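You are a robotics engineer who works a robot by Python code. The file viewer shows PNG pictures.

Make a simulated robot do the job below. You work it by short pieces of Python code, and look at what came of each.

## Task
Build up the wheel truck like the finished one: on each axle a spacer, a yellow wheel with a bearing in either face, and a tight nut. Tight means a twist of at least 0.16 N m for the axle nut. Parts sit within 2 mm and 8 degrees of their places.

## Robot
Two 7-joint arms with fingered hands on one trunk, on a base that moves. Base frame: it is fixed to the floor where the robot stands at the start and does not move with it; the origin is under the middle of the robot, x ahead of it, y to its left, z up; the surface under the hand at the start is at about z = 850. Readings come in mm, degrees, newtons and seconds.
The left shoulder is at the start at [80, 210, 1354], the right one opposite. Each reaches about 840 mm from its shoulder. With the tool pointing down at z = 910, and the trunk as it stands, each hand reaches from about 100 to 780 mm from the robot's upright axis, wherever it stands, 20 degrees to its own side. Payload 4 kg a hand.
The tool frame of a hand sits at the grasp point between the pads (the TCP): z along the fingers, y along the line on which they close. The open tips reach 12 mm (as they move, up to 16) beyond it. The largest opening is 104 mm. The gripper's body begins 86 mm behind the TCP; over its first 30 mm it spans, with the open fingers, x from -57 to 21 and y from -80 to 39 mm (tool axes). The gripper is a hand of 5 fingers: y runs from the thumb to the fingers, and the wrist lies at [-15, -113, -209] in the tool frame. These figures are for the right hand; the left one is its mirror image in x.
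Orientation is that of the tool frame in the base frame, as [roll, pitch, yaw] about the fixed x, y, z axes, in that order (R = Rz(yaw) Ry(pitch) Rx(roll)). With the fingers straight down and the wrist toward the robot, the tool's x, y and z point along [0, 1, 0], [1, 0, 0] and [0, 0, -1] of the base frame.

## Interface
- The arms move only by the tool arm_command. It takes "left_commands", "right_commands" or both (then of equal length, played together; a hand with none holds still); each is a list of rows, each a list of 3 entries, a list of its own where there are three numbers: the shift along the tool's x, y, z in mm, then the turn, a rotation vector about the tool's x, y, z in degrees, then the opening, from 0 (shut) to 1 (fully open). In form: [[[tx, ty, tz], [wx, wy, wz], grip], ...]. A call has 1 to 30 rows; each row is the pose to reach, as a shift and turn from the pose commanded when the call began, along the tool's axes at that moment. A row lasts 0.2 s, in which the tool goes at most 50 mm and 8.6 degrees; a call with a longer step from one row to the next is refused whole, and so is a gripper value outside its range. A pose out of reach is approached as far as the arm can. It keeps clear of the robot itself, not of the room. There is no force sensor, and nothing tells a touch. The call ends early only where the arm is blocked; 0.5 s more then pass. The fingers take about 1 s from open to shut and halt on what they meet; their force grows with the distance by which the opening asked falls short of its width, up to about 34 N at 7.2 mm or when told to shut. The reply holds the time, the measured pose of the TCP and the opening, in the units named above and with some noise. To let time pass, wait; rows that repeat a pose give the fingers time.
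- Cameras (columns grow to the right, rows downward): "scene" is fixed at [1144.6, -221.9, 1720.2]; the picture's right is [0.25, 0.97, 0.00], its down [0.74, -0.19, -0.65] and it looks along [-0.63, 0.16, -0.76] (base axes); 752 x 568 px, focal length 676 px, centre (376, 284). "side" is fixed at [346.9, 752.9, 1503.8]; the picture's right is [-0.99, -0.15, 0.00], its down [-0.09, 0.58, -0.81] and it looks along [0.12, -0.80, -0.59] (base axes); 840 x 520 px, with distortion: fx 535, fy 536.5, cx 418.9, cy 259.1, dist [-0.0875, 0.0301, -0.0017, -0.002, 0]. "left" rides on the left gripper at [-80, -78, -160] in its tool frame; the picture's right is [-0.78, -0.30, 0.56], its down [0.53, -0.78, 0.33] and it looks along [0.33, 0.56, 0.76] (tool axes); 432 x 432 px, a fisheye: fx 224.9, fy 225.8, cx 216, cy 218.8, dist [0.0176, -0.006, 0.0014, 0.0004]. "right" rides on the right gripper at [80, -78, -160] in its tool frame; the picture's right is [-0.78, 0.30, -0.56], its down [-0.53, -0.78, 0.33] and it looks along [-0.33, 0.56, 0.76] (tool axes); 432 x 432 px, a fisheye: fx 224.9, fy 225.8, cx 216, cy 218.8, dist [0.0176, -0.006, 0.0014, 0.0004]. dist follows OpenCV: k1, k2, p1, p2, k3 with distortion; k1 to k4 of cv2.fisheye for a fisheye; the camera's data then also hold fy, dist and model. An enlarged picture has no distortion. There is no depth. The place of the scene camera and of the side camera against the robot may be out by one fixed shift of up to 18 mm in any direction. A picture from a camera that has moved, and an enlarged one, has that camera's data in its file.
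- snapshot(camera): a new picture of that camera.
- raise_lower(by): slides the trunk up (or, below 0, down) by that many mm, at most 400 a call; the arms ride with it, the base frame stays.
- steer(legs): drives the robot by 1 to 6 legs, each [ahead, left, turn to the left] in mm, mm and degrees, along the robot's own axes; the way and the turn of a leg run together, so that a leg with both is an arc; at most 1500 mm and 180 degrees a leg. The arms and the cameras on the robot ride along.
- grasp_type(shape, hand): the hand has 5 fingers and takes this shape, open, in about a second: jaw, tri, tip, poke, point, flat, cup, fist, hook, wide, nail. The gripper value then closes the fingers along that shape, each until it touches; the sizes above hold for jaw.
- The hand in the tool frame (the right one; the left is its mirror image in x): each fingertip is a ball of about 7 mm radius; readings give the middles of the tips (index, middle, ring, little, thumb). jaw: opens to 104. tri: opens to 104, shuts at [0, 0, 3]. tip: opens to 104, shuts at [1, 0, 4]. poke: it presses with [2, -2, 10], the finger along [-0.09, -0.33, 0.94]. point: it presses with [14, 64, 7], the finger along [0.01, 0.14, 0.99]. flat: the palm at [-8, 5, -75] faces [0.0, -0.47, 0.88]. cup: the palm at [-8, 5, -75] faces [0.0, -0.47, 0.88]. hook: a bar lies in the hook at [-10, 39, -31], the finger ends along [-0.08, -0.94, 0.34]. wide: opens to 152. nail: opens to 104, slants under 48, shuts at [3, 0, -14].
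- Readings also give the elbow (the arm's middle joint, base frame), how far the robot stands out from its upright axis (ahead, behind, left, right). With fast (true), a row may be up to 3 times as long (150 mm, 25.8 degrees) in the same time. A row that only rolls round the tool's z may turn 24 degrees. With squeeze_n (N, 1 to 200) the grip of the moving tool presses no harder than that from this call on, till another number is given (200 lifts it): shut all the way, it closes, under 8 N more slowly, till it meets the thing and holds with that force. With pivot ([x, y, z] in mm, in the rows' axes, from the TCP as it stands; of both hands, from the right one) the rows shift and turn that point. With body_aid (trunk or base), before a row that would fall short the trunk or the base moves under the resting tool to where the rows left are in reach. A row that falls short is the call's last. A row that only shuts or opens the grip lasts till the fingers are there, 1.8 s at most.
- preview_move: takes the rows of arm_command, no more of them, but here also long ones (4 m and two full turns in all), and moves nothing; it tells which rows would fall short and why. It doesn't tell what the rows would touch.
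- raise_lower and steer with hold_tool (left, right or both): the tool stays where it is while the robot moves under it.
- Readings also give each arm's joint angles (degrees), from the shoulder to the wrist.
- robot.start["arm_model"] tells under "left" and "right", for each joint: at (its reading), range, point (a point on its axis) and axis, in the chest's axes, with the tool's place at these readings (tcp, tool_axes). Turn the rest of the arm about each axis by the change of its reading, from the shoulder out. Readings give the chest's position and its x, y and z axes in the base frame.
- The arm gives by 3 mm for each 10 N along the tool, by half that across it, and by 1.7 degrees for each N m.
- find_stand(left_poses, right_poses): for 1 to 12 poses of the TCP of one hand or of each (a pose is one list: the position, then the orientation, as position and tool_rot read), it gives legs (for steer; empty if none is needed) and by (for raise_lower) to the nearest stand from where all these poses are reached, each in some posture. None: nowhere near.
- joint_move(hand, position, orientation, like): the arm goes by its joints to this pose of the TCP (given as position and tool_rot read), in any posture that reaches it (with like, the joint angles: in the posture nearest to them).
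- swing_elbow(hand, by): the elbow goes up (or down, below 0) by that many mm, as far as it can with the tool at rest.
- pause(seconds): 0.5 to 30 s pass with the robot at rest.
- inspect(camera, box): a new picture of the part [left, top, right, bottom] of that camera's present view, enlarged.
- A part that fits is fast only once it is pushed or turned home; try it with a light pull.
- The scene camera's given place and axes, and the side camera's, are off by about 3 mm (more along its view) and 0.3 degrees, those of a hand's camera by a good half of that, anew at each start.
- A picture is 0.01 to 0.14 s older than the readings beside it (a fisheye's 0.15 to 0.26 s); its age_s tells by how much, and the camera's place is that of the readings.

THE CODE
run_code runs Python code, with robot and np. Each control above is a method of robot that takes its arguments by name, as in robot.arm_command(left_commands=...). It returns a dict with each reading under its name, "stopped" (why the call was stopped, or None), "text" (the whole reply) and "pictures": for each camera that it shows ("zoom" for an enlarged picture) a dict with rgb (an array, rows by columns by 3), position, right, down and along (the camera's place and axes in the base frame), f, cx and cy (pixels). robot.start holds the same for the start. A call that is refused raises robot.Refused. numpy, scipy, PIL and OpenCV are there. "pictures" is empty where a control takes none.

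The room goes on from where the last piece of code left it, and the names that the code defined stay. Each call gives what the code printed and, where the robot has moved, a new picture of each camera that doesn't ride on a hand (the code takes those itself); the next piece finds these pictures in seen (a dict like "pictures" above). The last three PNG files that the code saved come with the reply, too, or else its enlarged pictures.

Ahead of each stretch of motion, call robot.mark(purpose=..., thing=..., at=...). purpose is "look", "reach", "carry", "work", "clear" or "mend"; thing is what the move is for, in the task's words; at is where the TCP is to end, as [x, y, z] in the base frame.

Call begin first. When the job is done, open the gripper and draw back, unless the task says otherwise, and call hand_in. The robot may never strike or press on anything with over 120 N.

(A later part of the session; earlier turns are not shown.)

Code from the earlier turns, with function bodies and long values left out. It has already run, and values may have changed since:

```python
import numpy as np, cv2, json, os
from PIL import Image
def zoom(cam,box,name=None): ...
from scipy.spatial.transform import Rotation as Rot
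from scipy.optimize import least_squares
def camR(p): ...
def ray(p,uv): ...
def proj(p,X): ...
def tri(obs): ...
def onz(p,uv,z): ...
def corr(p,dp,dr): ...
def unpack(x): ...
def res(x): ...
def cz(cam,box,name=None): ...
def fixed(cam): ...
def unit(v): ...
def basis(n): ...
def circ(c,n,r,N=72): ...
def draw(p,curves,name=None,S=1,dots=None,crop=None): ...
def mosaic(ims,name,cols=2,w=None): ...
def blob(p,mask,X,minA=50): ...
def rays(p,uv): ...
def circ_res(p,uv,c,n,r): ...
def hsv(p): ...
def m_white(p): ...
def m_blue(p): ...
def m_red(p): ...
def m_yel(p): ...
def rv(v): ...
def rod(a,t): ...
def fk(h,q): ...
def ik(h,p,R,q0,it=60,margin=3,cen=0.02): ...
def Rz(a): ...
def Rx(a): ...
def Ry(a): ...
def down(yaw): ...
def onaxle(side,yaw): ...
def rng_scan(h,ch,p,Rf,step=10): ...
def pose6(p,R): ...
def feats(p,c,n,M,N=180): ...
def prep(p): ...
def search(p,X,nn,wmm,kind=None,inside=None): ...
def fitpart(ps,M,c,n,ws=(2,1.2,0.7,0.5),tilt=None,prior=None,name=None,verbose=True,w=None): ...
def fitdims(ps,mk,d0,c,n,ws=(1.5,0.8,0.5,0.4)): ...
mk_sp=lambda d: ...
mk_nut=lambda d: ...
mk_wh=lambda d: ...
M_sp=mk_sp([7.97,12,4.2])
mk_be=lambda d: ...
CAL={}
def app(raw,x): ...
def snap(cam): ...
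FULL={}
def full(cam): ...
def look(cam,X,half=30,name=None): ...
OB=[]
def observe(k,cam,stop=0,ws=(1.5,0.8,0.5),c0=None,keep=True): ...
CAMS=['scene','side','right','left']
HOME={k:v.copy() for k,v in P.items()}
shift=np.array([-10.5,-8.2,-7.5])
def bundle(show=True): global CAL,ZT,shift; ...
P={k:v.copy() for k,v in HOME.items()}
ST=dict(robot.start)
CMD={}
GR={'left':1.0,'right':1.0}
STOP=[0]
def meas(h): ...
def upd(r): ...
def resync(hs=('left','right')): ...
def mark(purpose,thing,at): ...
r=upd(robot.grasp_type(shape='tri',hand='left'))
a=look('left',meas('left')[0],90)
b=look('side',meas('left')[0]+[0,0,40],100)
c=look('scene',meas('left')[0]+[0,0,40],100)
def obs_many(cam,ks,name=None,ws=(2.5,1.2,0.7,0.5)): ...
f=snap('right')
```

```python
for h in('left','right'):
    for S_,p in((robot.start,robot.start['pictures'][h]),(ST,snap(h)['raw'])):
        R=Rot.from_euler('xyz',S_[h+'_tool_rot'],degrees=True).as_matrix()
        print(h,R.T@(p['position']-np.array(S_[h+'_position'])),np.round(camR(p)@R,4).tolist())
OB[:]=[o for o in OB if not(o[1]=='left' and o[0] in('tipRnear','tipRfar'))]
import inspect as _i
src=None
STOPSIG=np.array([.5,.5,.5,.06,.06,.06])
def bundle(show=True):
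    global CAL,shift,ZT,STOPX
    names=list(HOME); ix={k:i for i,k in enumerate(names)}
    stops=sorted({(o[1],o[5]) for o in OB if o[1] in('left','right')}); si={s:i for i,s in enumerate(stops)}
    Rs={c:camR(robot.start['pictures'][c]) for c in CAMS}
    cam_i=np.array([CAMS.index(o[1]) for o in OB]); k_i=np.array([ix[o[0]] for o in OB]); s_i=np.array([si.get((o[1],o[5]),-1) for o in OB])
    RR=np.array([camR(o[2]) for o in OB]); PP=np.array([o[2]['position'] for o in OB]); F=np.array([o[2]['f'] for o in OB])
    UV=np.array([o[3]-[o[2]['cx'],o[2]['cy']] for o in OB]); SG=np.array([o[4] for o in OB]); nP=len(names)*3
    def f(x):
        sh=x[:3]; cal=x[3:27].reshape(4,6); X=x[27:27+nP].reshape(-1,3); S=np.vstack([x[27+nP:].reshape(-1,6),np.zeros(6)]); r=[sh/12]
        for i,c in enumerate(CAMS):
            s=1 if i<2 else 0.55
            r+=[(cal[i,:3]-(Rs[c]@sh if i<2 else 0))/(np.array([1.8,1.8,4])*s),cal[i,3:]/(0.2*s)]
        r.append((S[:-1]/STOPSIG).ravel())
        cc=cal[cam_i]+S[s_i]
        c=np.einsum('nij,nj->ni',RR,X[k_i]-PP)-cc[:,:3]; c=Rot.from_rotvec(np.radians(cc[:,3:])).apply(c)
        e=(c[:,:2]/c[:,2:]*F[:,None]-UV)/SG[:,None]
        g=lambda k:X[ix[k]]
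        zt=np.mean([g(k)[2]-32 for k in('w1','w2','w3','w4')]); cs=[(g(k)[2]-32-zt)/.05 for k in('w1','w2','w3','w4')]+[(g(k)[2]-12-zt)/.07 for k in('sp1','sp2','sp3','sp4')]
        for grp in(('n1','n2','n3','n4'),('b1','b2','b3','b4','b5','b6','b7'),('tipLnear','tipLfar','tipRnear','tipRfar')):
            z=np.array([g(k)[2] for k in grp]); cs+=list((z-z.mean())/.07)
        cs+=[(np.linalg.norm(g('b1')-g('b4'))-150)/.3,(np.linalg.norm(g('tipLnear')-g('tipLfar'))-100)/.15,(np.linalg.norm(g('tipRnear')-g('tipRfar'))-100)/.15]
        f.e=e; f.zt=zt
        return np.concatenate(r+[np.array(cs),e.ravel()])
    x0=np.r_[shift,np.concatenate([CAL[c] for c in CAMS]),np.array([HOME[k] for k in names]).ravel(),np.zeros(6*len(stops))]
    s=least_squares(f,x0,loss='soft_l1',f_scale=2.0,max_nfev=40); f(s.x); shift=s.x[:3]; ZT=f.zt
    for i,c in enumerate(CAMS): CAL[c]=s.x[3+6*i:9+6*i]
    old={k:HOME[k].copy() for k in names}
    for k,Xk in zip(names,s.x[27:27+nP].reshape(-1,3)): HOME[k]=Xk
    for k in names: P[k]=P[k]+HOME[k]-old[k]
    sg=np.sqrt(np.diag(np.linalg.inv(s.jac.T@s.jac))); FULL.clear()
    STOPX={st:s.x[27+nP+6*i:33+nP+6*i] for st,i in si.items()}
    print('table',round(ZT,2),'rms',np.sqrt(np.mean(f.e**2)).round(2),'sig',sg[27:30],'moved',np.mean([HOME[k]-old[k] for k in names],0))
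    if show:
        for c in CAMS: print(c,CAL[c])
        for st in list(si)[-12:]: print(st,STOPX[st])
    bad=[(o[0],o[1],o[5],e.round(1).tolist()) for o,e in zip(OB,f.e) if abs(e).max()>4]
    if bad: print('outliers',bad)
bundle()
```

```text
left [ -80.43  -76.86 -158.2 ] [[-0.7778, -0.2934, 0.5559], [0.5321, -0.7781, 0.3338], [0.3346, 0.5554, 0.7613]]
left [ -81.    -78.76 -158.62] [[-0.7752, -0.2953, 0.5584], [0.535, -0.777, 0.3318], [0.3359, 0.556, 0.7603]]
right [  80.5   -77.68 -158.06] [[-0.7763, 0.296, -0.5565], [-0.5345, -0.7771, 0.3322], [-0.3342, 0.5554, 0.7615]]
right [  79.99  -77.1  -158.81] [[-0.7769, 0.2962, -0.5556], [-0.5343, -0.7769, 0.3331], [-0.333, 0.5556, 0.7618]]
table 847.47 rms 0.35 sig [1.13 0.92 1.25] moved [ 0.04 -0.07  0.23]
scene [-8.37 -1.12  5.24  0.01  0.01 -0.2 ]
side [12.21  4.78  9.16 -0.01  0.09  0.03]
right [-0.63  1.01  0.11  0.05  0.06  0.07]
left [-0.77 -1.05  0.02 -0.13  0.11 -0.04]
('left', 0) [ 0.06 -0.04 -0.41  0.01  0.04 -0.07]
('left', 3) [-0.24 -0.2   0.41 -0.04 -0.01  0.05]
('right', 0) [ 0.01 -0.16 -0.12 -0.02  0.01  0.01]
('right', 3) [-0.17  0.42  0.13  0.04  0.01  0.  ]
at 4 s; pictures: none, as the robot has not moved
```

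```python
def logR(R): return np.degrees(Rot.from_matrix(R).as_rotvec())
def expR(w): return rv(np.radians(w))
def sstep(u): u=np.clip(u,0,1); return u*u*(3-2*u)
def seg_line(p0,R0,g0,p1,R1=None,g1=None,v=45,N=40):
    R1=R0 if R1 is None else R1; g1=g0 if g1 is None else g1; w=logR(R1@R0.T)
    return [(p0+(p1-p0)*u,expR(w*u)@R0,g0+(g1-g0)*u,v) for u in np.linspace(0,1,N)[1:]]
def seg_bez(p0,R0,g0,d0,p1,R1,g1,d1,v=45,ur=(0.05,0.9),ug=(0.0,0.8),N=200,mid=None):
    cp=[p0,p0+d0]+([] if mid is None else [np.array(m,float) for m in mid])+[p1+d1,p1]; w=logR(R1@R0.T); out=[]; n=len(cp)-1
    from math import comb
    for u in np.linspace(0,1,N)[1:]:
        p=sum(comb(n,i)*u**i*(1-u)**(n-i)*c for i,c in enumerate(cp)); a=(u-ur[0])/(ur[1]-ur[0]); a=0.5*np.clip(a,0,1)+0.5*sstep(a)
        out.append((p,expR(w*a)@R0,g0+(g1-g0)*np.clip((u-ug[0])/(ug[1]-ug[0]),0,1),v))
    return out
class Path:
    def __init__(s,h): s.h=h; s.pts=[(CMD[h][0].copy(),CMD[h][1].copy(),GR[h],45)]
    @property
    def end(s): return s.pts[-1][:3]
    def line(s,p,R=None,g=None,v=45): s.pts+=seg_line(*s.end,np.array(p,float),R,g,v); return s
    def by(s,d,g=None,v=45): return s.line(s.end[0]+np.array(d,float),None,g,v)
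    def curve(s,d0,p,R,d1,g=None,**k):
        s.pts+=seg_bez(*s.end,np.array(d0,float),np.array(p,float),R,s.end[2] if g is None else g,np.array(d1,float),**k); return s
    def rows(s,acc=11.,wmax=7.8,n=None):
        pts=s.pts; dp=np.array([np.linalg.norm(b[0]-a[0]) for a,b in zip(pts,pts[1:])]); dw=np.array([np.linalg.norm(logR(b[1]@a[1].T)) for a,b in zip(pts,pts[1:])])
        ds=np.maximum(np.maximum(dp,dw*45/wmax),1e-6); vm=np.array([b[3] for b in pts[1:]],float); vm=np.minimum(45,vm*ds/np.maximum(dp,1e-6))
        v=np.r_[min(vm[0],6),np.minimum(vm[:-1],vm[1:]),min(vm[-1],4)]
        for i in range(len(ds)): v[i+1]=min(v[i+1],np.sqrt(v[i]**2+2*acc*ds[i]))
        for i in range(len(ds))[::-1]: v[i]=min(v[i],np.sqrt(v[i+1]**2+2*acc*ds[i]))
        T=np.r_[0,np.cumsum(ds/((v[:-1]+v[1:])/2))]; n=max(n or 1,int(np.ceil(T[-1]))); out=[]
        for t in np.linspace(0,T[-1],n+1)[1:]:
            i=min(np.searchsorted(T,t,side='right')-1,len(ds)-1); u=min(1,(t-T[i])/(T[i+1]-T[i])); a,b=pts[i],pts[i+1]
            out.append((a[0]+(b[0]-a[0])*u,expR(logR(b[1]@a[1].T)*u)@a[1],a[2]+(b[2]-a[2])*u))
        return out
def torows(h,poses,base=None):
    p0,R0=base or CMD[h]
    return [[[round(float(x),3) for x in R0.T@(p-p0)],[round(float(x),3) for x in logR(R0.T@R)],float(np.clip(round(g,4),0,1))] for p,R,g in poses]
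def preview(h,poses):
    k=int(np.ceil(len(poses)/30)); ps=poses[::-1][::k][::-1]
    return robot.preview_move(**{h+'_commands':torows(h,ps)})['text']
def report(h):
    p,R=meas(h); d=p-CMD[h][0]
    print(h,'t',ST['clock'],'pos',p,'err',d,'tool',R.T@d,'rot',logR(CMD[h][1].T@R),'open',ST[h+'_opening'],'elbow',ST[h+'_elbow'],'chest z',ST['chest position'][2]); print('   q',ST[h+'_joint angles'],'tips',[ST[h+'_fingertips'][i] for i in(0,1,4)])
def run(d,quiet=False,**kw):
    n=max(len(v) for v in d.values()); d={h:list(v)+[v[-1]]*(n-len(v)) for h,v in d.items()}
    k=int(np.ceil(n/30)); m=int(np.ceil(n/k)); ok=True
    for i in range(0,n,m):
        r=robot.arm_command(**{h+'_commands':torows(h,v[i:i+m]) for h,v in d.items()},**kw); upd(r); run.last=r
        for h,v in d.items(): CMD[h]=(v[i:i+m][-1][0].copy(),v[i:i+m][-1][1].copy()); GR[h]=v[i:i+m][-1][2]
        extra=[l for l in r['text'].split('\n') if l.split(':')[0] not in robot.start]
        if extra: print('NOTE',extra)
        if r.get('stopped'): ok=False; break
    if not quiet:
        for h in d: report(h)
    return ok
def sim(h,poses,every=3):
    q=np.array(ST[h+'_joint angles']); ch=np.array(ST['chest position']); out=[]
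    for p,R,g in poses:
        q,e,Ps=ik(h,p-ch,R,q); out.append((e,Ps[3]+ch,Ps[5]+ch,q))
    print(h,len(poses),'rows; max err %.1f'%max(o[0] for o in out),'min elbow z %.0f'%min(o[1][2] for o in out),'min wrist z %.0f'%min(o[2][2] for o in out),'end elbow',out[-1][1],'q',out[-1][3].round(0))
Rg=down(15); pg=np.r_[P['sp4'][:2],ZT+12.5]-Rg@[0.4,1.4,0]
pl=Path('left').curve([0,40,0],pg+[0,0,22],Rg,[0,0,70],g=0.32).rows()
pr=Path('right').curve([0,-80,10],[500,-620,1040],down(25),[20,60,10]).rows()
sim('left',pl); sim('right',pr); print(preview('left',pl)); print(preview('right',pr))
```

```text
left 9 rows; max err 0.1 min elbow z 985 min wrist z 1091 end elbow [159.93  50.63 992.29] q [ 40.  -9.  14. 114.  25. -76. -38.]
right 14 rows; max err 0.1 min elbow z 1018 min wrist z 1249 end elbow [ 224.09 -525.9  1064.72] q [  83.   46.  -32.   86.   63. -105.  -53.]
every row is in reach
left fingertips at the last pose, as now bent (base frame): [[501.0, 298.0, 880.0], [498.0, 316.0, 879.0], [430.0, 315.0, 935.0], [425.0, 325.0, 939.0], [386.0, 277.0, 881.0]]
every row is in reach
right fingertips at the last pose, as now bent (base frame): [[549.0, -591.0, 1036.0], [557.0, -606.0, 1035.0], [565.0, -621.0, 1039.0], [569.0, -636.0, 1058.0], [446.0, -646.0, 1037.0]]
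at 4 s; pictures: scene, side
```

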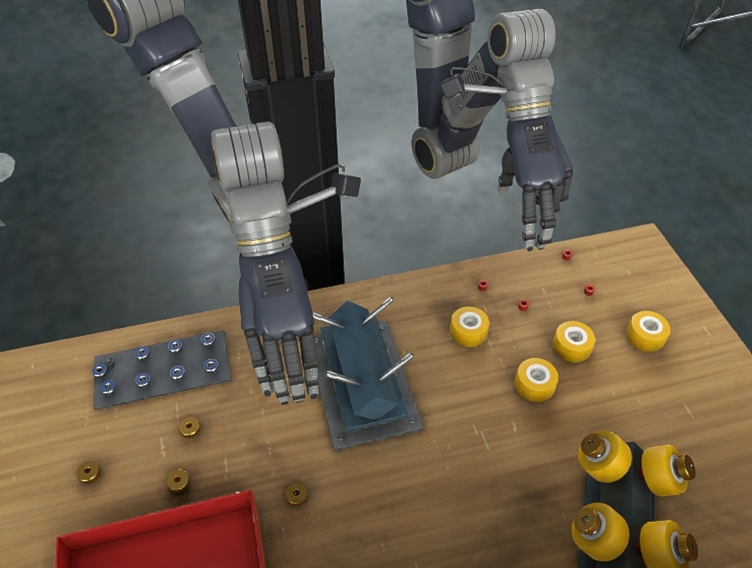

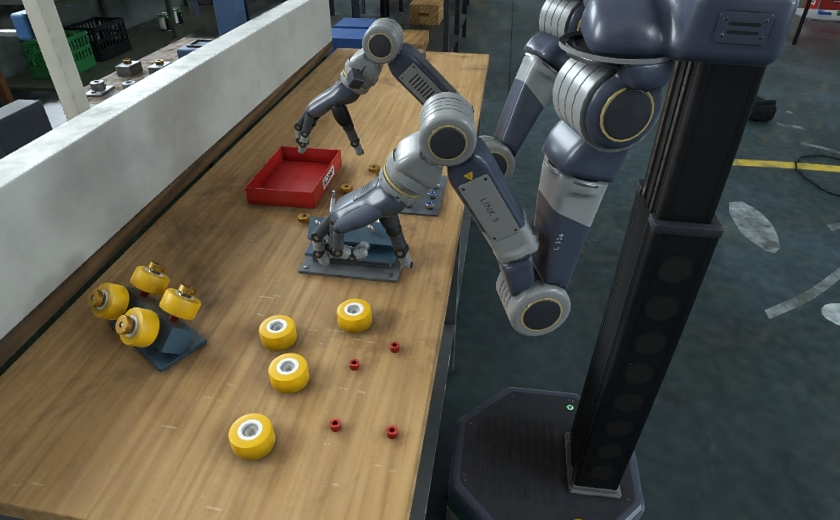

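```python
pr=Path('right').curve([0,-80,10],[520,-600,1000],down(45),[20,60,20]).rows()
pl=Path('left').curve([0,40,0],pg+[0,0,22],Rg,[0,0,70],g=0.32).rows(n=len(pr))
sim('right',pr)
mark('reach','spacer',pg)
run({'left':pl,'right':pr})
f=snap('left'); f2=snap('right'); mosaic([f['rgb'],f2['rgb']],'a',w=700)
a=look('left',P['sp4']+[0,0,8],40); b=look('side',P['sp4']+[0,0,15],45); c=look('scene',P['sp4']+[0,0,15],45)
mosaic([a['rgb'],b['rgb'],c['rgb']],'b',cols=3,w=600)
```

```text
right 13 rows; max err 0.1 min elbow z 1018 min wrist z 1209 end elbow [ 223.4  -541.51 1080.24] q [  83.   50.  -44.   76.   72. -102.  -69.]
NOTE ["left joints allow a turn about the tool's z of: [60.0, -110.0]", "right joints allow a turn about the tool's z of: [280.0, -120.0]"]
left t 8.3 pos [441.5 290.6 882.1] err [-2.57 -1.76  0.13] tool [-1.04 -2.93 -0.14] rot [-0.   0.1  0.2] open 30.7 elbow [155.5, 47.7, 990.7] chest z 1283.5
   q [38.0, -10.2, 15.8, 115.2, 25.5, -75.8, -38.0] tips [[-8.8, 23.5, 4.4], [8.6, 24.4, 4.1], [-0.6, -24.2, 3.1]]
right t 8.3 pos [ 520.2 -600.6 1000.8] err [ 0.2 -0.6  0.8] tool [-0.56 -0.28 -0.8 ] rot [-0.1  0.2  0.1] open 103.6 elbow [273.0, -502.7, 1051.5] chest z 1283.5
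   q [69.3, 43.8, -19.3, 76.3, 56.0, -113.5, -74.3] tips [[5.9, 58.2, 3.3], [-11.0, 58.8, 4.1], [-0.8, -59.1, 1.9]]
at 8 s; pictures: scene, side, a.png, b.png
```

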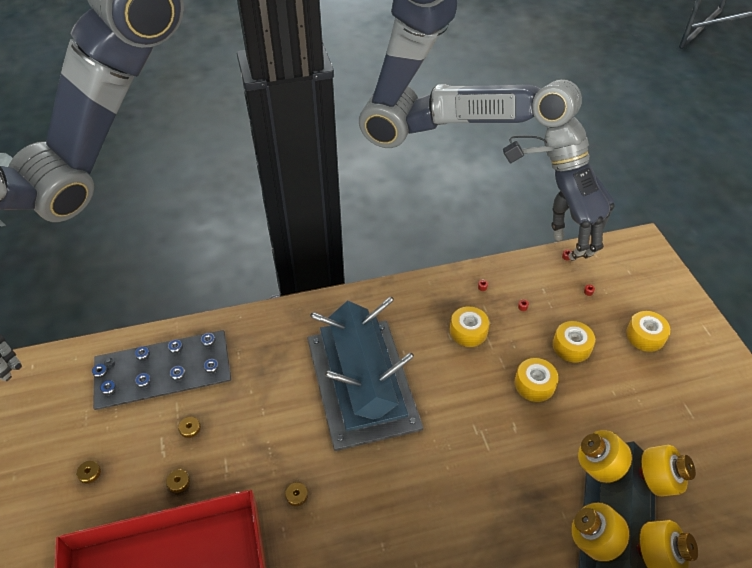

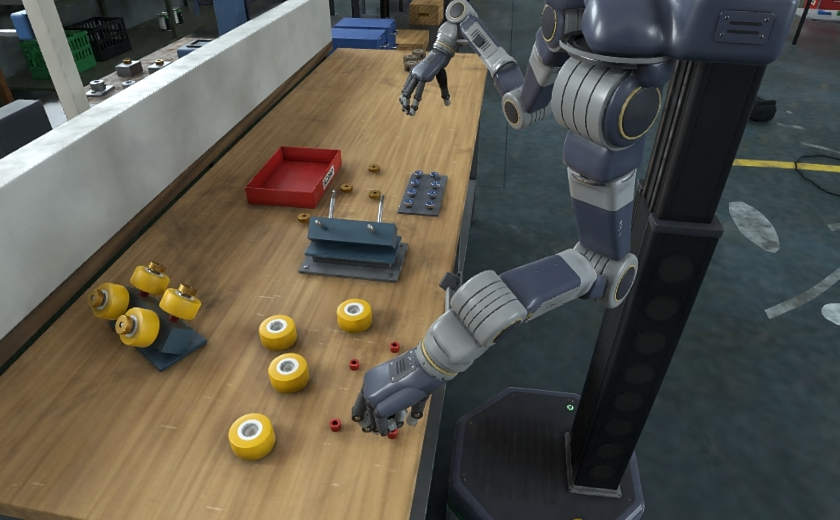

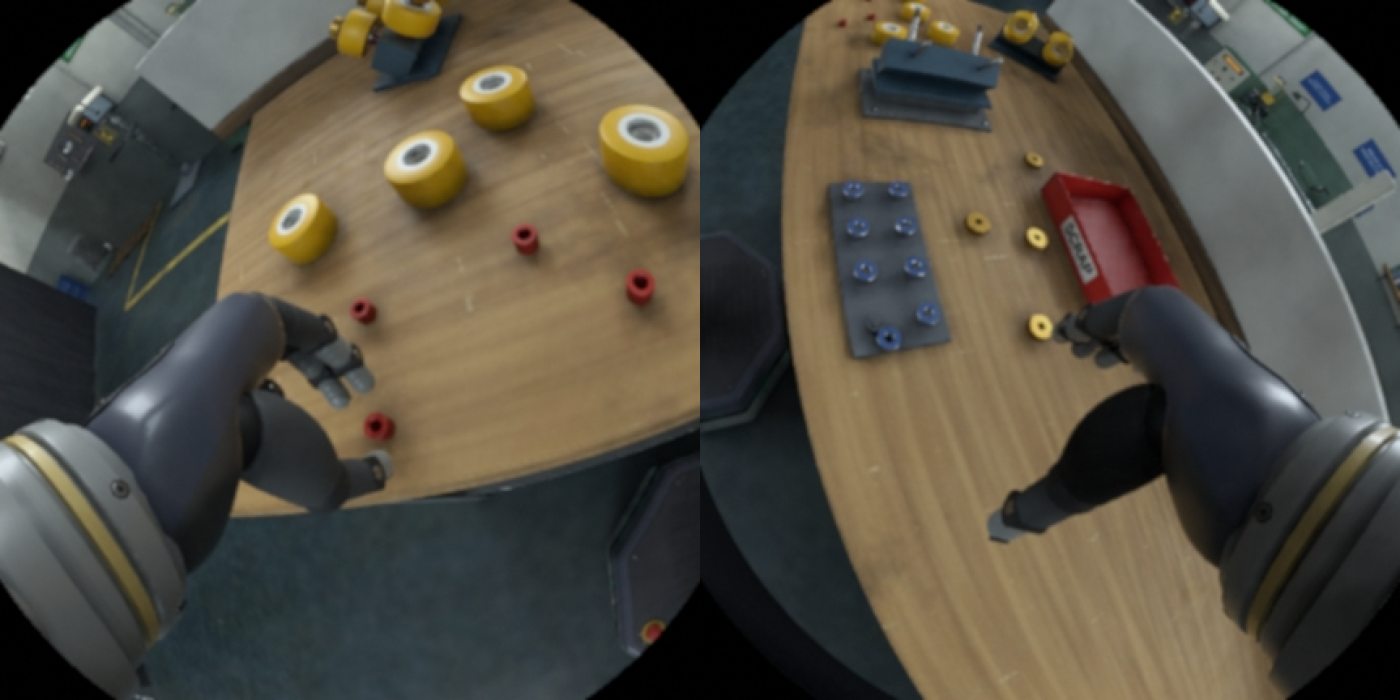

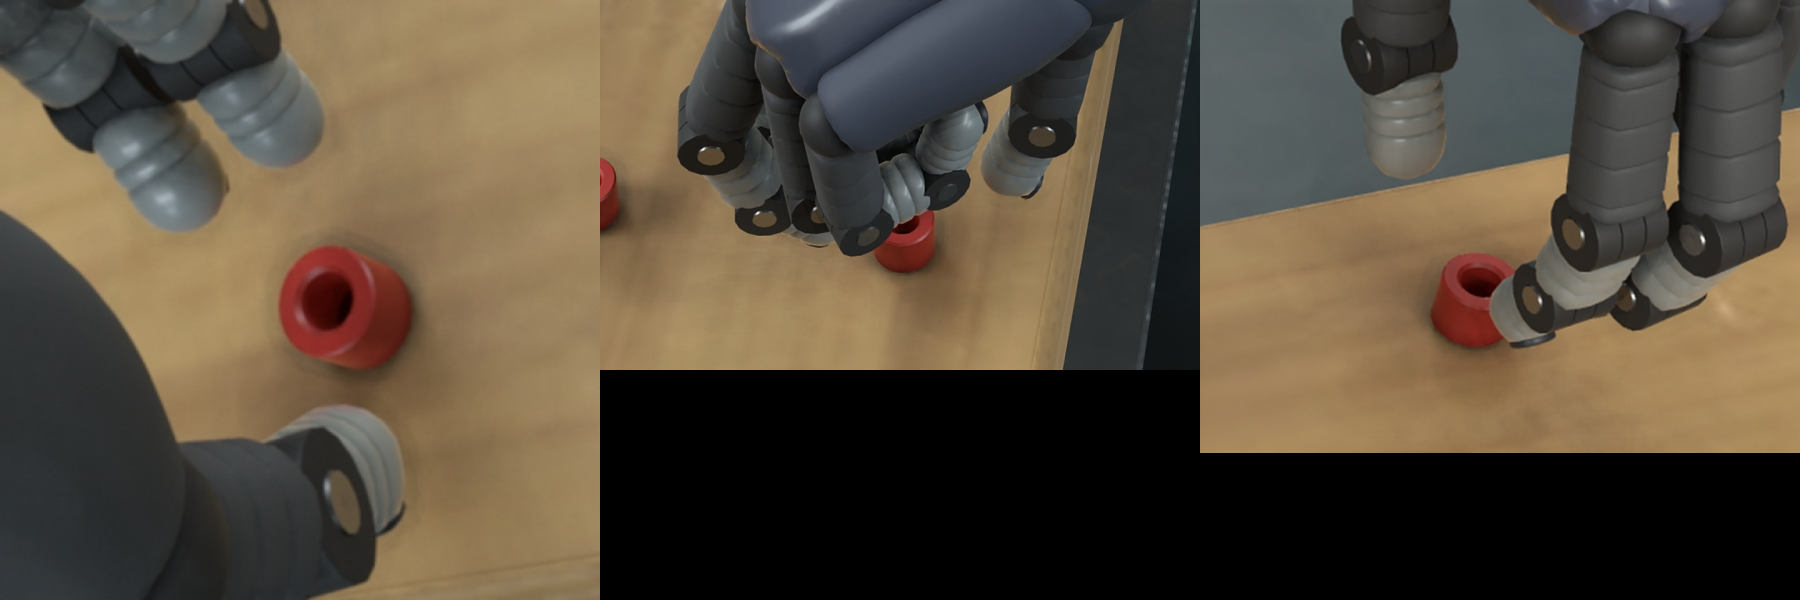

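```python
obs_many('left',['w1','w2','w3','w4','sp1','sp2','sp3','sp4'],'a')
obs_many('right',['b1','b2','b3','b4','b5','b6','b7','b8','n1','n2','n3','n4','tipRnear','tipRfar'],'b')
MOUNT={'left':[],'right':[]}
def add_mount(h,S_=None,p=None):
    S_=S_ or ST; p=p or snap(h)['raw']; R=Rot.from_euler('xyz',S_[h+'_tool_rot'],degrees=True).as_matrix()
    MOUNT[h].append((R.T@(p['position']-np.array(S_[h+'_position'])),camR(p)@R))
for h in MOUNT: add_mount(h,robot.start,robot.start['pictures'][h]); add_mount(h); print(h,[m[0] for m in MOUNT[h]])
bundle()
```

```text
left w1 [-0.18  0.34 -0.55]
left w2 [-0.29  0.49 -0.72]
left w3 [-0.27  0.59 -0.7 ]
left w4 [-0.52  0.66 -0.73]
left sp1 [-0.44  0.34 -0.34]
left sp2 [-0.41  0.47 -0.41]
left sp3 [-0.62  0.45 -0.33]
left sp4 [-0.64  0.39 -0.09]
right b1 [0.98 0.16 0.61]
right b2 [0.99 0.09 0.56]
right b3 [1.01 0.02 0.51]
right b4 [ 1.   -0.03  0.48]
right b5 [0.91 0.2  0.47]
right b6 [0.9  0.14 0.41]
right b7 [0.92 0.06 0.36]
right b8 [ 0.92 -0.08  0.32]
right n1 [ 1.18 -0.07  1.31]
right n2 [ 1.14 -0.12  0.75]
right n3 [ 1.2  -0.15  1.11]
right n4 [ 1.16 -0.31  0.89]
right tipRnear [0.94 0.16 1.07]
right tipRfar [ 0.99 -0.01  1.23]
left [array([ -80.43,  -76.86, -158.2 ]), array([ -79.31,  -77.71, -157.74])]
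right [array([  80.5 ,  -77.68, -158.06]), array([  80.04,  -78.21, -158.66])]
table 847.51 rms 0.35 sig [0.71 0.62 1.14] moved [0.16 0.01 0.05]
scene [-8.16 -1.04  4.85  0.01  0.02 -0.19]
side [12.41  4.75  8.88 -0.01  0.11  0.04]
right [-0.66  0.88  0.35  0.06  0.1   0.09]
left [-0.7  -1.16 -0.13 -0.15  0.14 -0.02]
('left', 0) [-0.04  0.07 -0.41  0.04  0.03 -0.07]
('left', 3) [-0.37 -0.15  0.47 -0.01 -0.03  0.04]
('left', 4) [ 0.22 -0.18 -0.05 -0.08  0.03  0.01]
('right', 0) [ 0.21 -0.18 -0.4  -0.04 -0.02  0.01]
('right', 3) [ 0.03  0.31 -0.01  0.04  0.    0.01]
('right', 4) [-0.43  0.09  0.43  0.02  0.05  0.01]
at 8 s; pictures: a.png, b.png
```

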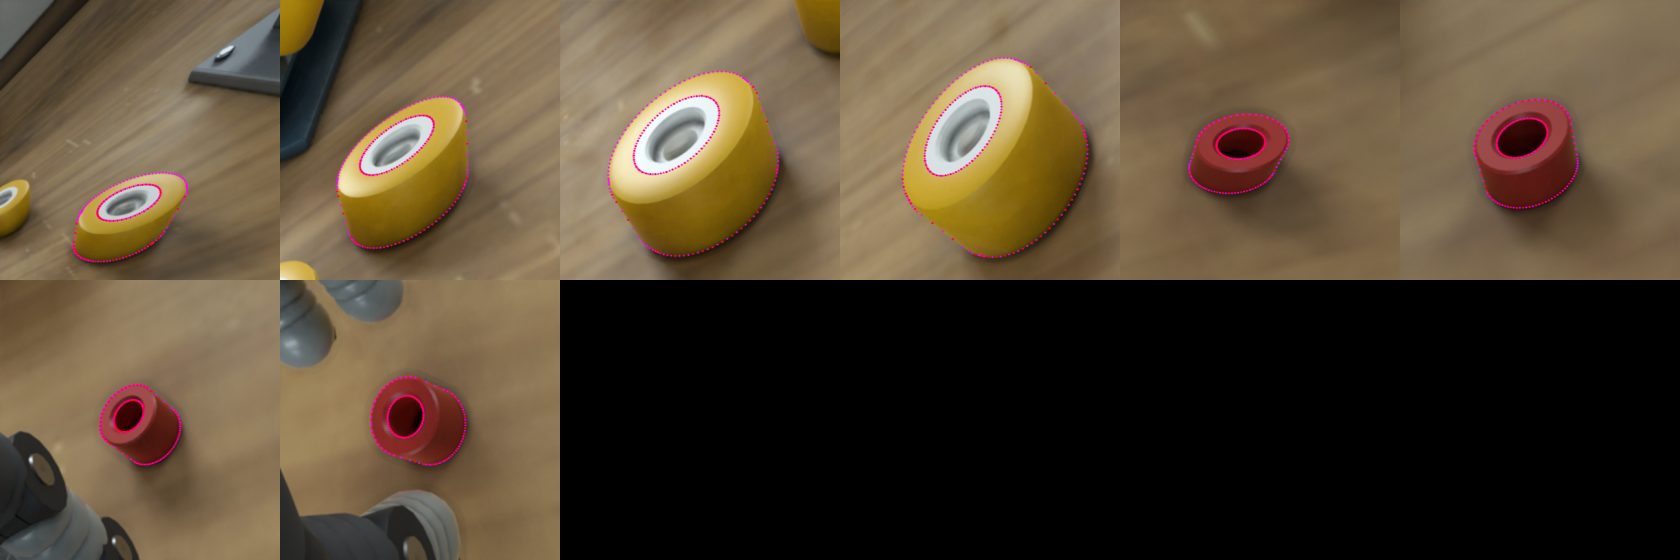

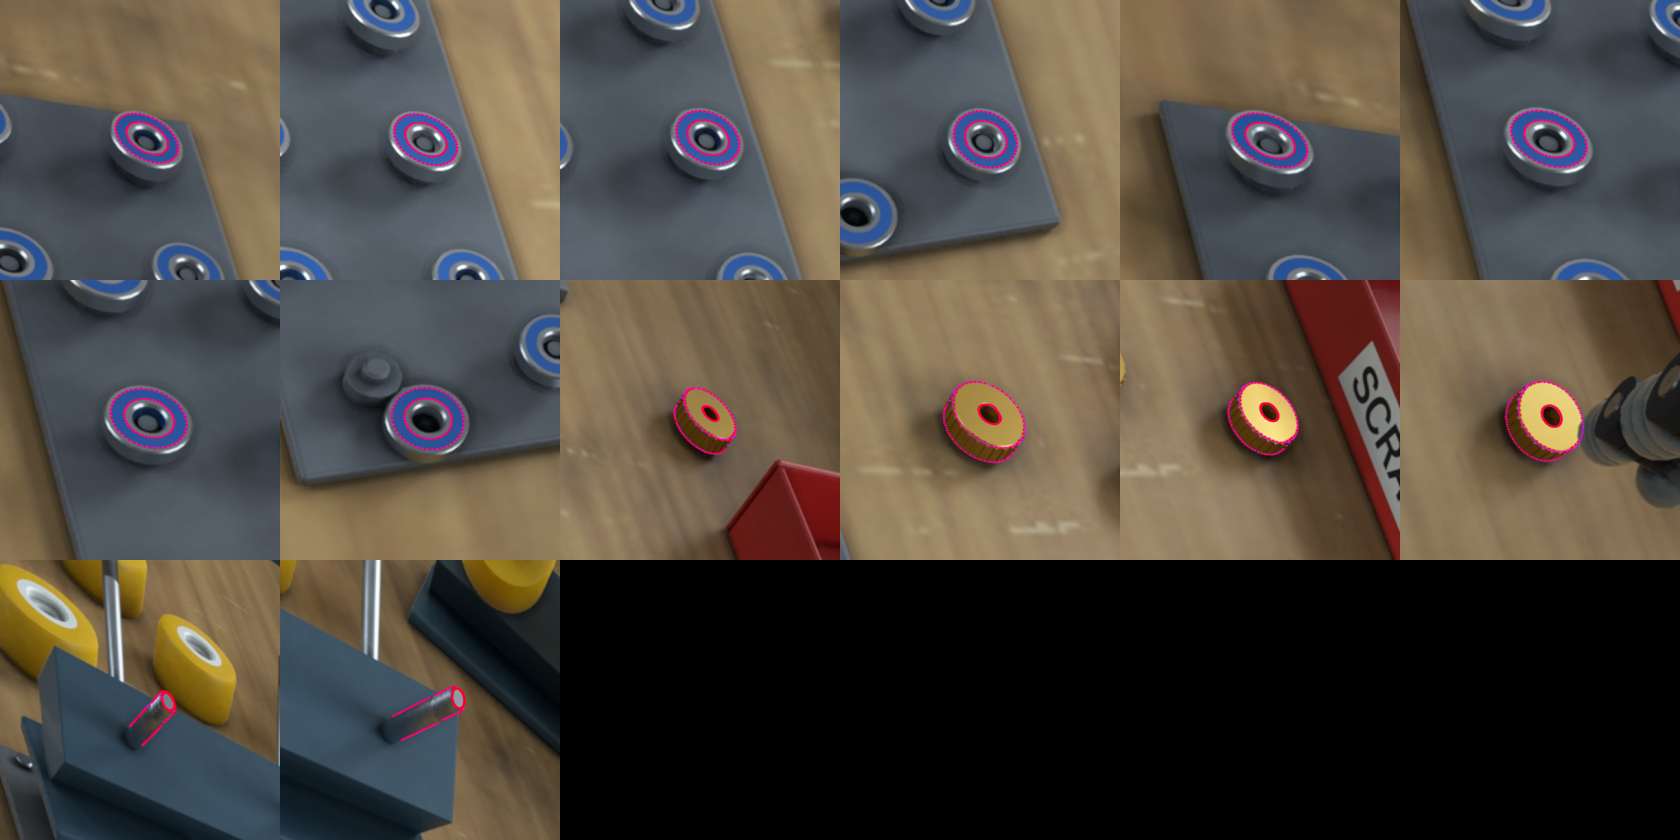

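```python
SC={}   # per-stop correction of a hand camera
def mount(h):
    S=np.diag([-1,1,1.]); o='right' if h=='left' else 'left'
    pos=np.mean([m[0] for m in MOUNT[h]]+[S@m[0] for m in MOUNT[o]],0)
    R=Rot.from_matrix(np.array([m[1] for m in MOUNT[h]]+[S@m[1]@S for m in MOUNT[o]])).mean().as_matrix()
    return pos,R
def calx(cam): return CAL[cam]+(SC[cam][1] if cam in SC and SC[cam][0]==STOP[0] else 0)
def snap(cam):
    p=robot.snapshot(camera=cam)['pictures'][cam]; q=app(p,calx(cam)); q['cam']=cam; return q
def look(cam,X,half=30,name=None):
    p=full(cam); X=np.array(X,float); o=p['position']; d=unit(X-o); uv=proj(p,circ(X,d,half,24)); H,W=p['rgb'].shape[:2]
    u,v=proj(p,X)[0]
    if not(0<u<W and 0<v<H) or (cam in('left','right') and np.hypot(u-216,v-218.8)>245): return None
    lo=uv.min(0);hi=uv.max(0); cx,cy=(lo+hi)/2; h=max((hi-lo)[1]/2,(hi-lo)[0]/2*H/W,8); w=h*W/H
    box=[int(round(max(0,cx-w))),int(round(max(0,cy-h))),int(round(min(W,cx+w))),int(round(min(H,cy+h)))]
    q=app(zoom(cam,box,name),calx(cam)); q['cam']=cam; return q
def toolpose(h):
    raw=full(h)['raw']; x=SC[h][1] if h in SC and SC[h][0]==STOP[0] else np.zeros(6)
    q=app(raw,x); mp,mR=mount(h); R=camR(q).T@mR; return q['position']-R@mp,R
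MSTOP=set()
def locate(h,ks,name=None,sync=False,keep=False,show=True):
    SC.pop(h,None); FULL.pop(h,None)
    if (h,STOP[0]) not in MSTOP: MSTOP.add((h,STOP[0])); add_mount(h)
    n0=len(OB); ims=[]
    for k in ks:
        o=observe(k,h,STOP[0],ws=(2.2,1.2,0.7,0.5))
        if o is not None: ims.append(o[1])
    obs=OB[n0:]; del OB[n0:]
    def f(x): return np.concatenate([x/[.45,.45,.45,.05,.05,.05]]+[(proj(app(o[2],CAL[h]+x),P[o[0]])[0]-o[3])/o[4] for o in obs])
    s=least_squares(f,np.zeros(6),loss='soft_l1',f_scale=1.5); SC[h]=(STOP[0],s.x); FULL.pop(h,None)
    e=s.fun[6:].reshape(-1,2)
    if keep: OB.extend([o for o,ee in zip(obs,e) if abs(ee).max()<3 and np.linalg.norm(P[o[0]]-HOME[o[0]])<1e-6])
    p,R=toolpose(h)
    if show: print('locate',h,p,'vs cmd',p-CMD[h][0],logR(CMD[h][1].T@R),'vs reading',p-meas(h)[0],'res',{o[0]:round(float(abs(ee).max()),1) for o,ee in zip(obs,e)})
    if name and ims: mosaic(ims,name,cols=min(6,len(ims)),w=280)
    locate.ims=ims
    if sync: CMD[h]=(p,R)
    return p,R
MSTOP|={('left',STOP[0]),('right',STOP[0])}
locate('right',['b1','b4','b5','b7','n2','n3'],sync=True)
locate('left',['w3','w4','sp1','sp2','sp3','sp4'],sync=True)
pg=np.r_[P['sp4'][:2],ZT+13]-Rg@[-0.3,1.4,0]
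mark('reach','spacer',pg)
pl=Path('left').curve([0,0,-4],pg,Rg,[0,0,10],v=10).rows()
run({'left':pl+[(pg,Rg,0.0)]},squeeze_n=14)
def inhand(h,M,c_tool,half,cams=None,tilt=4,name=None,n_tool=(0,0,-1),ws=(2.5,1.5,0.8,0.5),dz=0):
    p,R=toolpose(h); c0=p+R@np.array(c_tool,float); n0=R@np.array(n_tool,float)
    ps=[look(c,c0-n0*dz,half) for c in (cams or [h])]; ps=[q for q in ps if q is not None]
    c,n=fitpart(ps,M,c0,n0,tilt=tilt,name=name,ws=ws,prior=lambda c:(c-c0)/3)
    ct,nt=R.T@(c-p),R.T@n; print('in hand',ct,np.round(nt,3).tolist(),'tilt %.1f'%np.degrees(np.arccos(min(1,abs(nt[2])))))
    return ct,nt
locate('left',['w3','w4','sp1','sp2','sp3'])
p,R=toolpose('left')
ct,nt=inhand('left',M_sp,R.T@(P['sp4']-p),20,name='a',dz=5)
print('moved by',fitpart.c-P['sp4'])
```

```text
locate right [ 519.28 -600.7  1000.47] vs cmd [-0.72 -0.7   0.47] [-0.02  0.32  0.01] vs reading [-0.92 -0.1  -0.33] res {'b1': 0.2, 'b4': 0.2, 'b5': 0.2, 'b7': 0.1, 'n2': 0.6, 'n3': 0.6}
locate left [441.53 291.28 881.89] vs cmd [-2.54 -1.08 -0.08] [-0.08  0.17  0.21] vs reading [ 0.03  0.68 -0.21] res {'w3': 0.2, 'w4': 0.5, 'sp1': 0.4, 'sp2': 0.3, 'sp3': 0.3, 'sp4': 0.3}
NOTE ["left joints allow a turn about the tool's z of: [70.0, -110.0]"]
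left t 9.8 pos [443.3 291.9 862.8] err [-0.56 -1.22  2.29] tool [-1.03 -0.87 -2.29] rot [ 0.2  0.1 -0.3] open 14.0 elbow [151.6, 51.2, 992.4] chest z 1283.7
   q [37.6, -10.7, 15.3, 111.8, 25.1, -71.9, -38.3] tips [[-9.2, 15.7, 3.8], [9.7, 14.5, 3.7], [-0.2, -18.9, 3.7]]
locate left [443.41 292.77 863.03] vs cmd [-0.45 -0.35  2.52] [ 0.19  0.19 -0.3 ] vs reading [0.11 0.87 0.23] res {'w3': 0.6, 'w4': 0.5, 'sp1': 0.6, 'sp2': 0.4, 'sp3': 1.0}
fit [445.44 293.52 859.21] [-0.0, 0.001, 1.0] n [188] med 0.023 sig [0.21 0.38 0.61 0.62 0.68]
in hand [0.17 2.17 3.81] [0.005, -0.003, -1.0] tilt 0.3
moved by [ 0.15  0.32 -0.3 ]
at 10 s; pictures: scene, side, a.png
```

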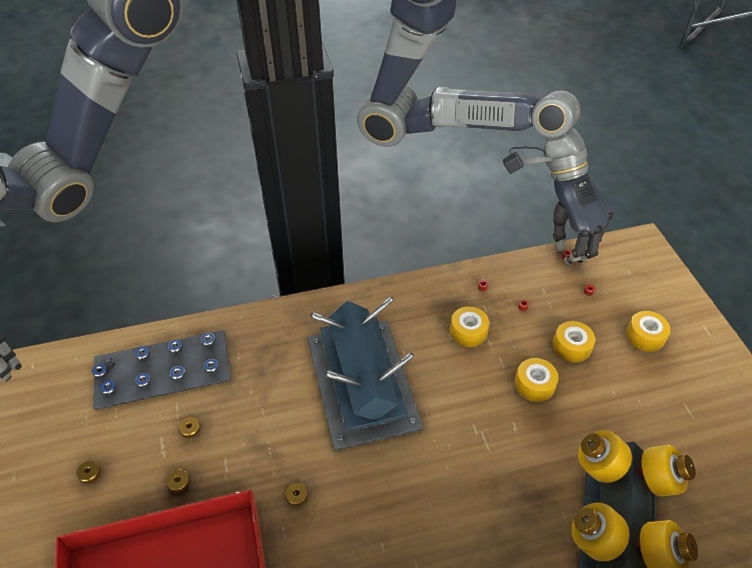

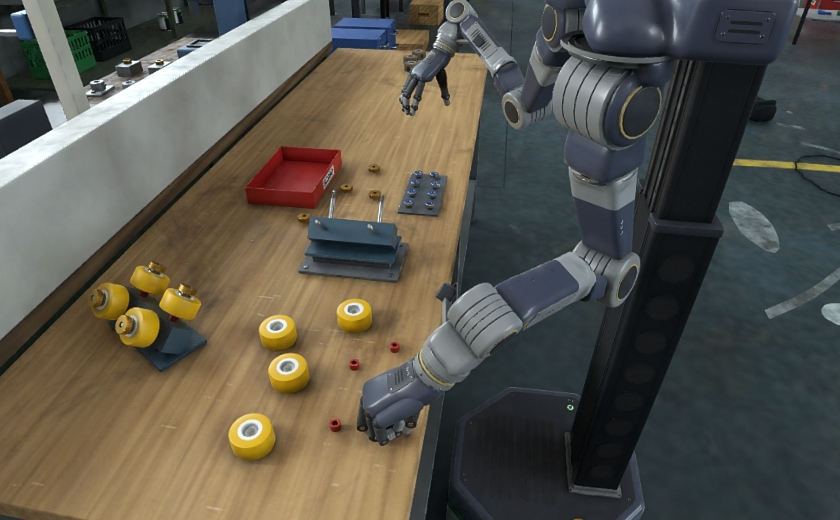

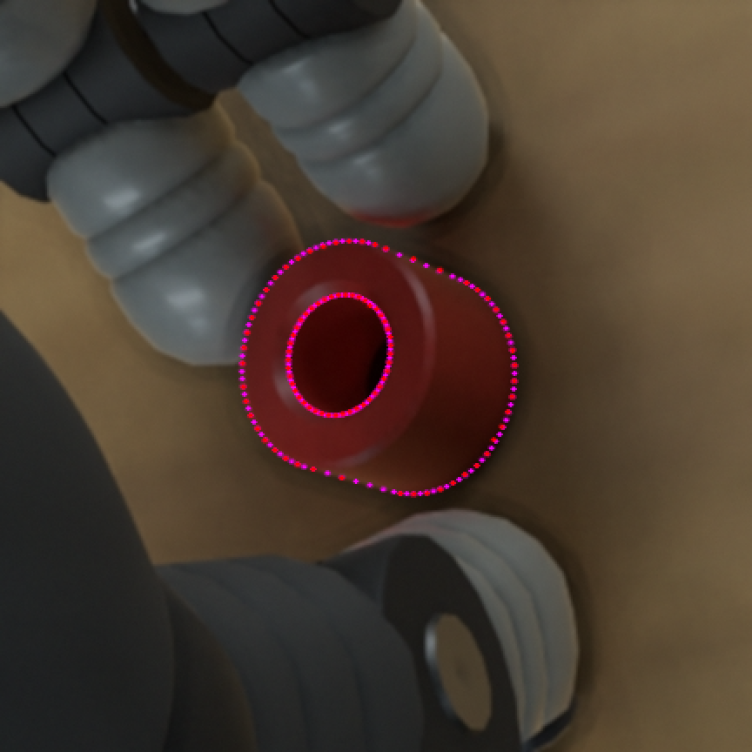

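```python
def tipdraw(h,cams,half=30,name='a',w=600,center=None):
    p,R=toolpose(h); T=[p+R@np.array(ST[h+'_fingertips'][i]) for i in(0,1,4)]; ims=[]
    for c in cams:
        q=look(c,p+R@[0,0,4] if center is None else center,half)
        if q is None: continue
        ims.append(draw(q,[circ(t,t-q['position'],7,36) for t in T]))
    mosaic(ims,name,cols=len(ims),w=w)
tipdraw('left',['left','scene','side'],32,w=640)
print(snap('left')['raw']['position'],snap('left')['age_s'])
r=robot.preview_move(left_commands=[[[0,0,0],[0,0,0],0]]); print(r['text']); print(run.last['text'])
```

```text
[ 391.6  194.5 1022.3] 0.215
every row is in reach
left fingertips at the last pose, as now bent (base frame): [[459.0, 288.0, 857.0], [454.0, 305.0, 857.0], [432.0, 316.0, 916.0], [428.0, 327.0, 923.0], [431.0, 290.0, 857.0]]
clock: 9.8
left_position: [443.3, 291.9, 862.8]
left_tool_rot: [-179.8, -0.1, 105.3]
left_opening: 14.0
left_shape: tri
left_fingertips: [[-9.2, 15.7, 3.8], [9.7, 14.5, 3.7], [25.4, -6.3, -54.4], [36.7, -7.7, -61.6], [-0.2, -18.9, 3.7]]
left_joint angles: [37.6, -10.7, 15.3, 111.8, 25.1, -71.9, -38.3]
left_elbow: [151.6, 51.2, 992.4]
right_position: [518.4, -601.4, 1000.8]
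right_tool_rot: [179.9, -0.4, 134.9]
right_opening: 103.6
right_shape: jaw
right_fingertips: [[5.9, 58.2, 3.3], [-11.0, 58.8, 4.1], [-28.0, 59.2, -0.6], [-43.7, 56.2, -19.3], [-0.8, -59.1, 1.9]]
right_joint angles: [69.3, 43.8, -19.4, 76.2, 56.0, -113.4, -74.3]
right_elbow: [271.4, -503.4, 1056.5]
left joints allow a turn about the tool's z of: [70.0, -110.0]
trunk travel left (down, up): [-659.0, 181.0]
robot x, y, heading: [131.3, -109.1, 0.2]
stands out: [470.0, 270.0, 468.0, 643.0]
chest position: [129.1, -112.5, 1283.7]
chest axes: [[1.0, 0.0035, -0.0005], [-0.0035, 1.0, 0.0016], [0.0005, -0.0016, 1.0]]
at 10 s; pictures: scene, side, a.png
```

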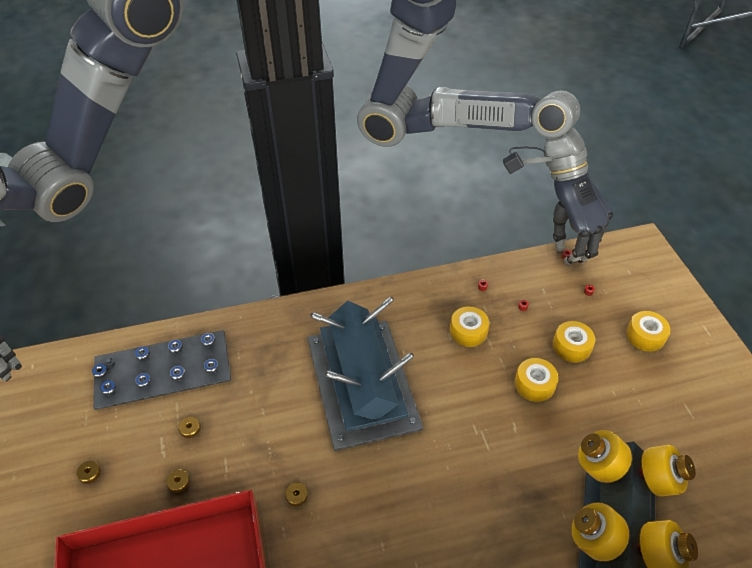

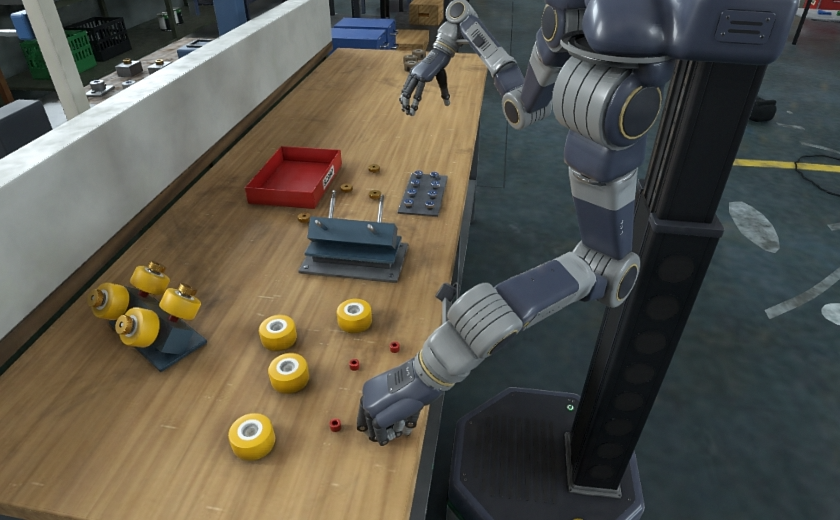

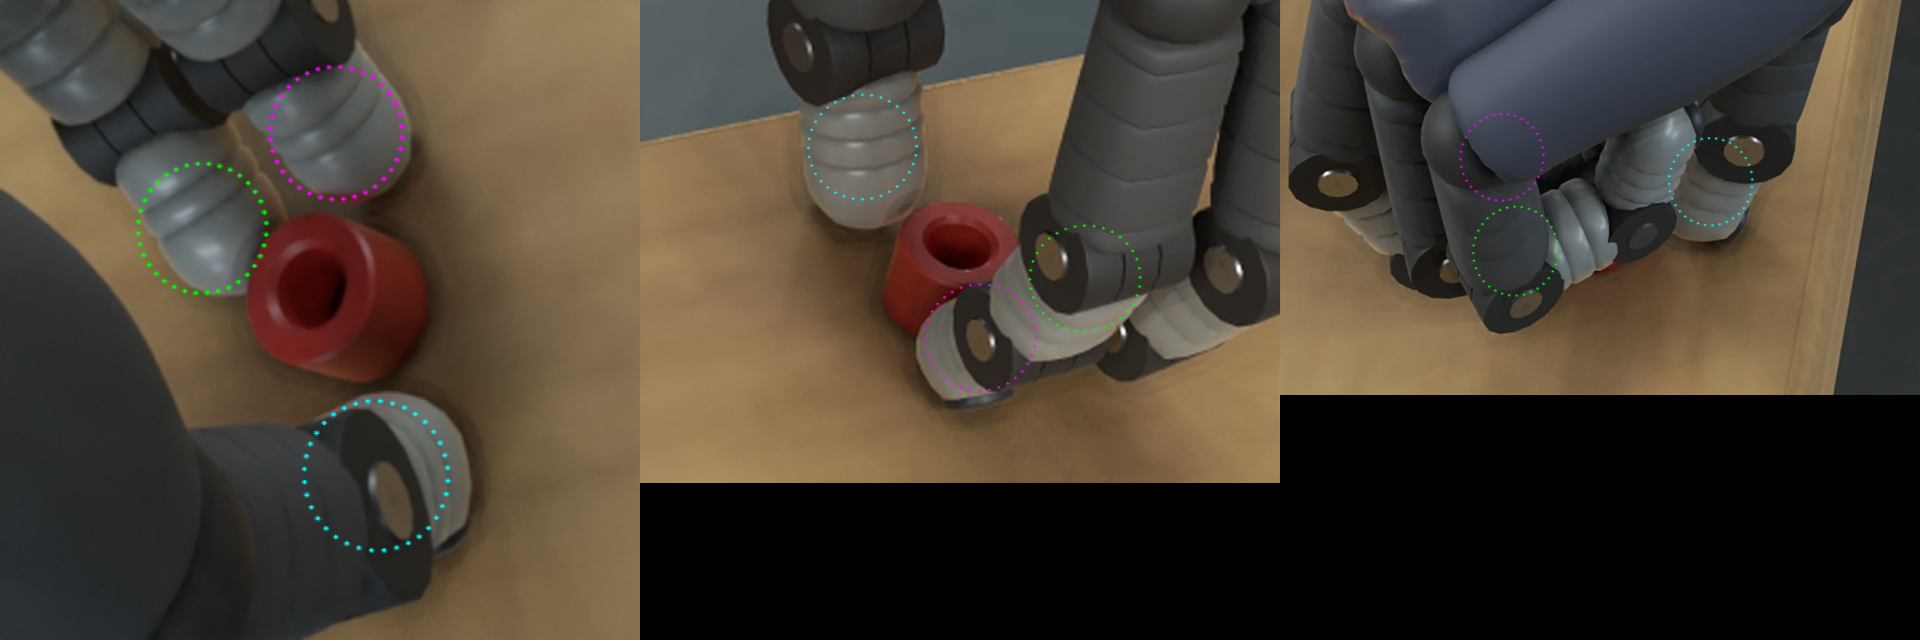

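```python
TIPZ=15.6
mark('reach','spacer',pg+[0,0,3.5])
p1=pg+[0,0,3.5]
run({'left':[(p1,Rg,0.0)]*3})
locate('left',['w3','w4','sp1','sp2','sp3'])
p,R=toolpose('left')
ct,nt=inhand('left',M_sp,R.T@(P['sp4']-p),20,name='a',dz=5)
print('moved by',fitpart.c-P['sp4'])
```

```text
NOTE ["left joints allow a turn about the tool's z of: [70.0, -110.0]"]
left t 11.1 pos [444.6 293.3 864.1] err [0.74 0.18 0.09] tool [-0.02  0.76 -0.09] rot [ 0.1  0.1 -0.3] open 6.4 elbow [151.3, 47.3, 994.5] chest z 1284.7
   q [37.7, -10.7, 15.4, 112.3, 25.2, -72.2, -38.3] tips [[-10.2, 11.2, 4.5], [8.6, 8.5, 3.8], [-0.4, -11.0, 2.2]]
locate left [444.02 293.39 864.58] vs cmd [0.16 0.27 0.57] [ 0.03  0.12 -0.3 ] vs reading [-0.58  0.09  0.48] res {'w3': 0.3, 'w4': 0.3, 'sp1': 0.4, 'sp2': 0.3, 'sp3': 0.5}
fit [447.03 292.84 862.18] [0.079, -0.001, 0.997] n [147] med 0.036 sig [0.28 0.52 0.84 1.06 0.85]
in hand [-1.33  2.75  2.4 ] [-0.02, 0.075, -0.997] tilt 4.5
moved by [ 1.74 -0.36  2.66]
at 11 s; pictures: scene, side, a.png
```

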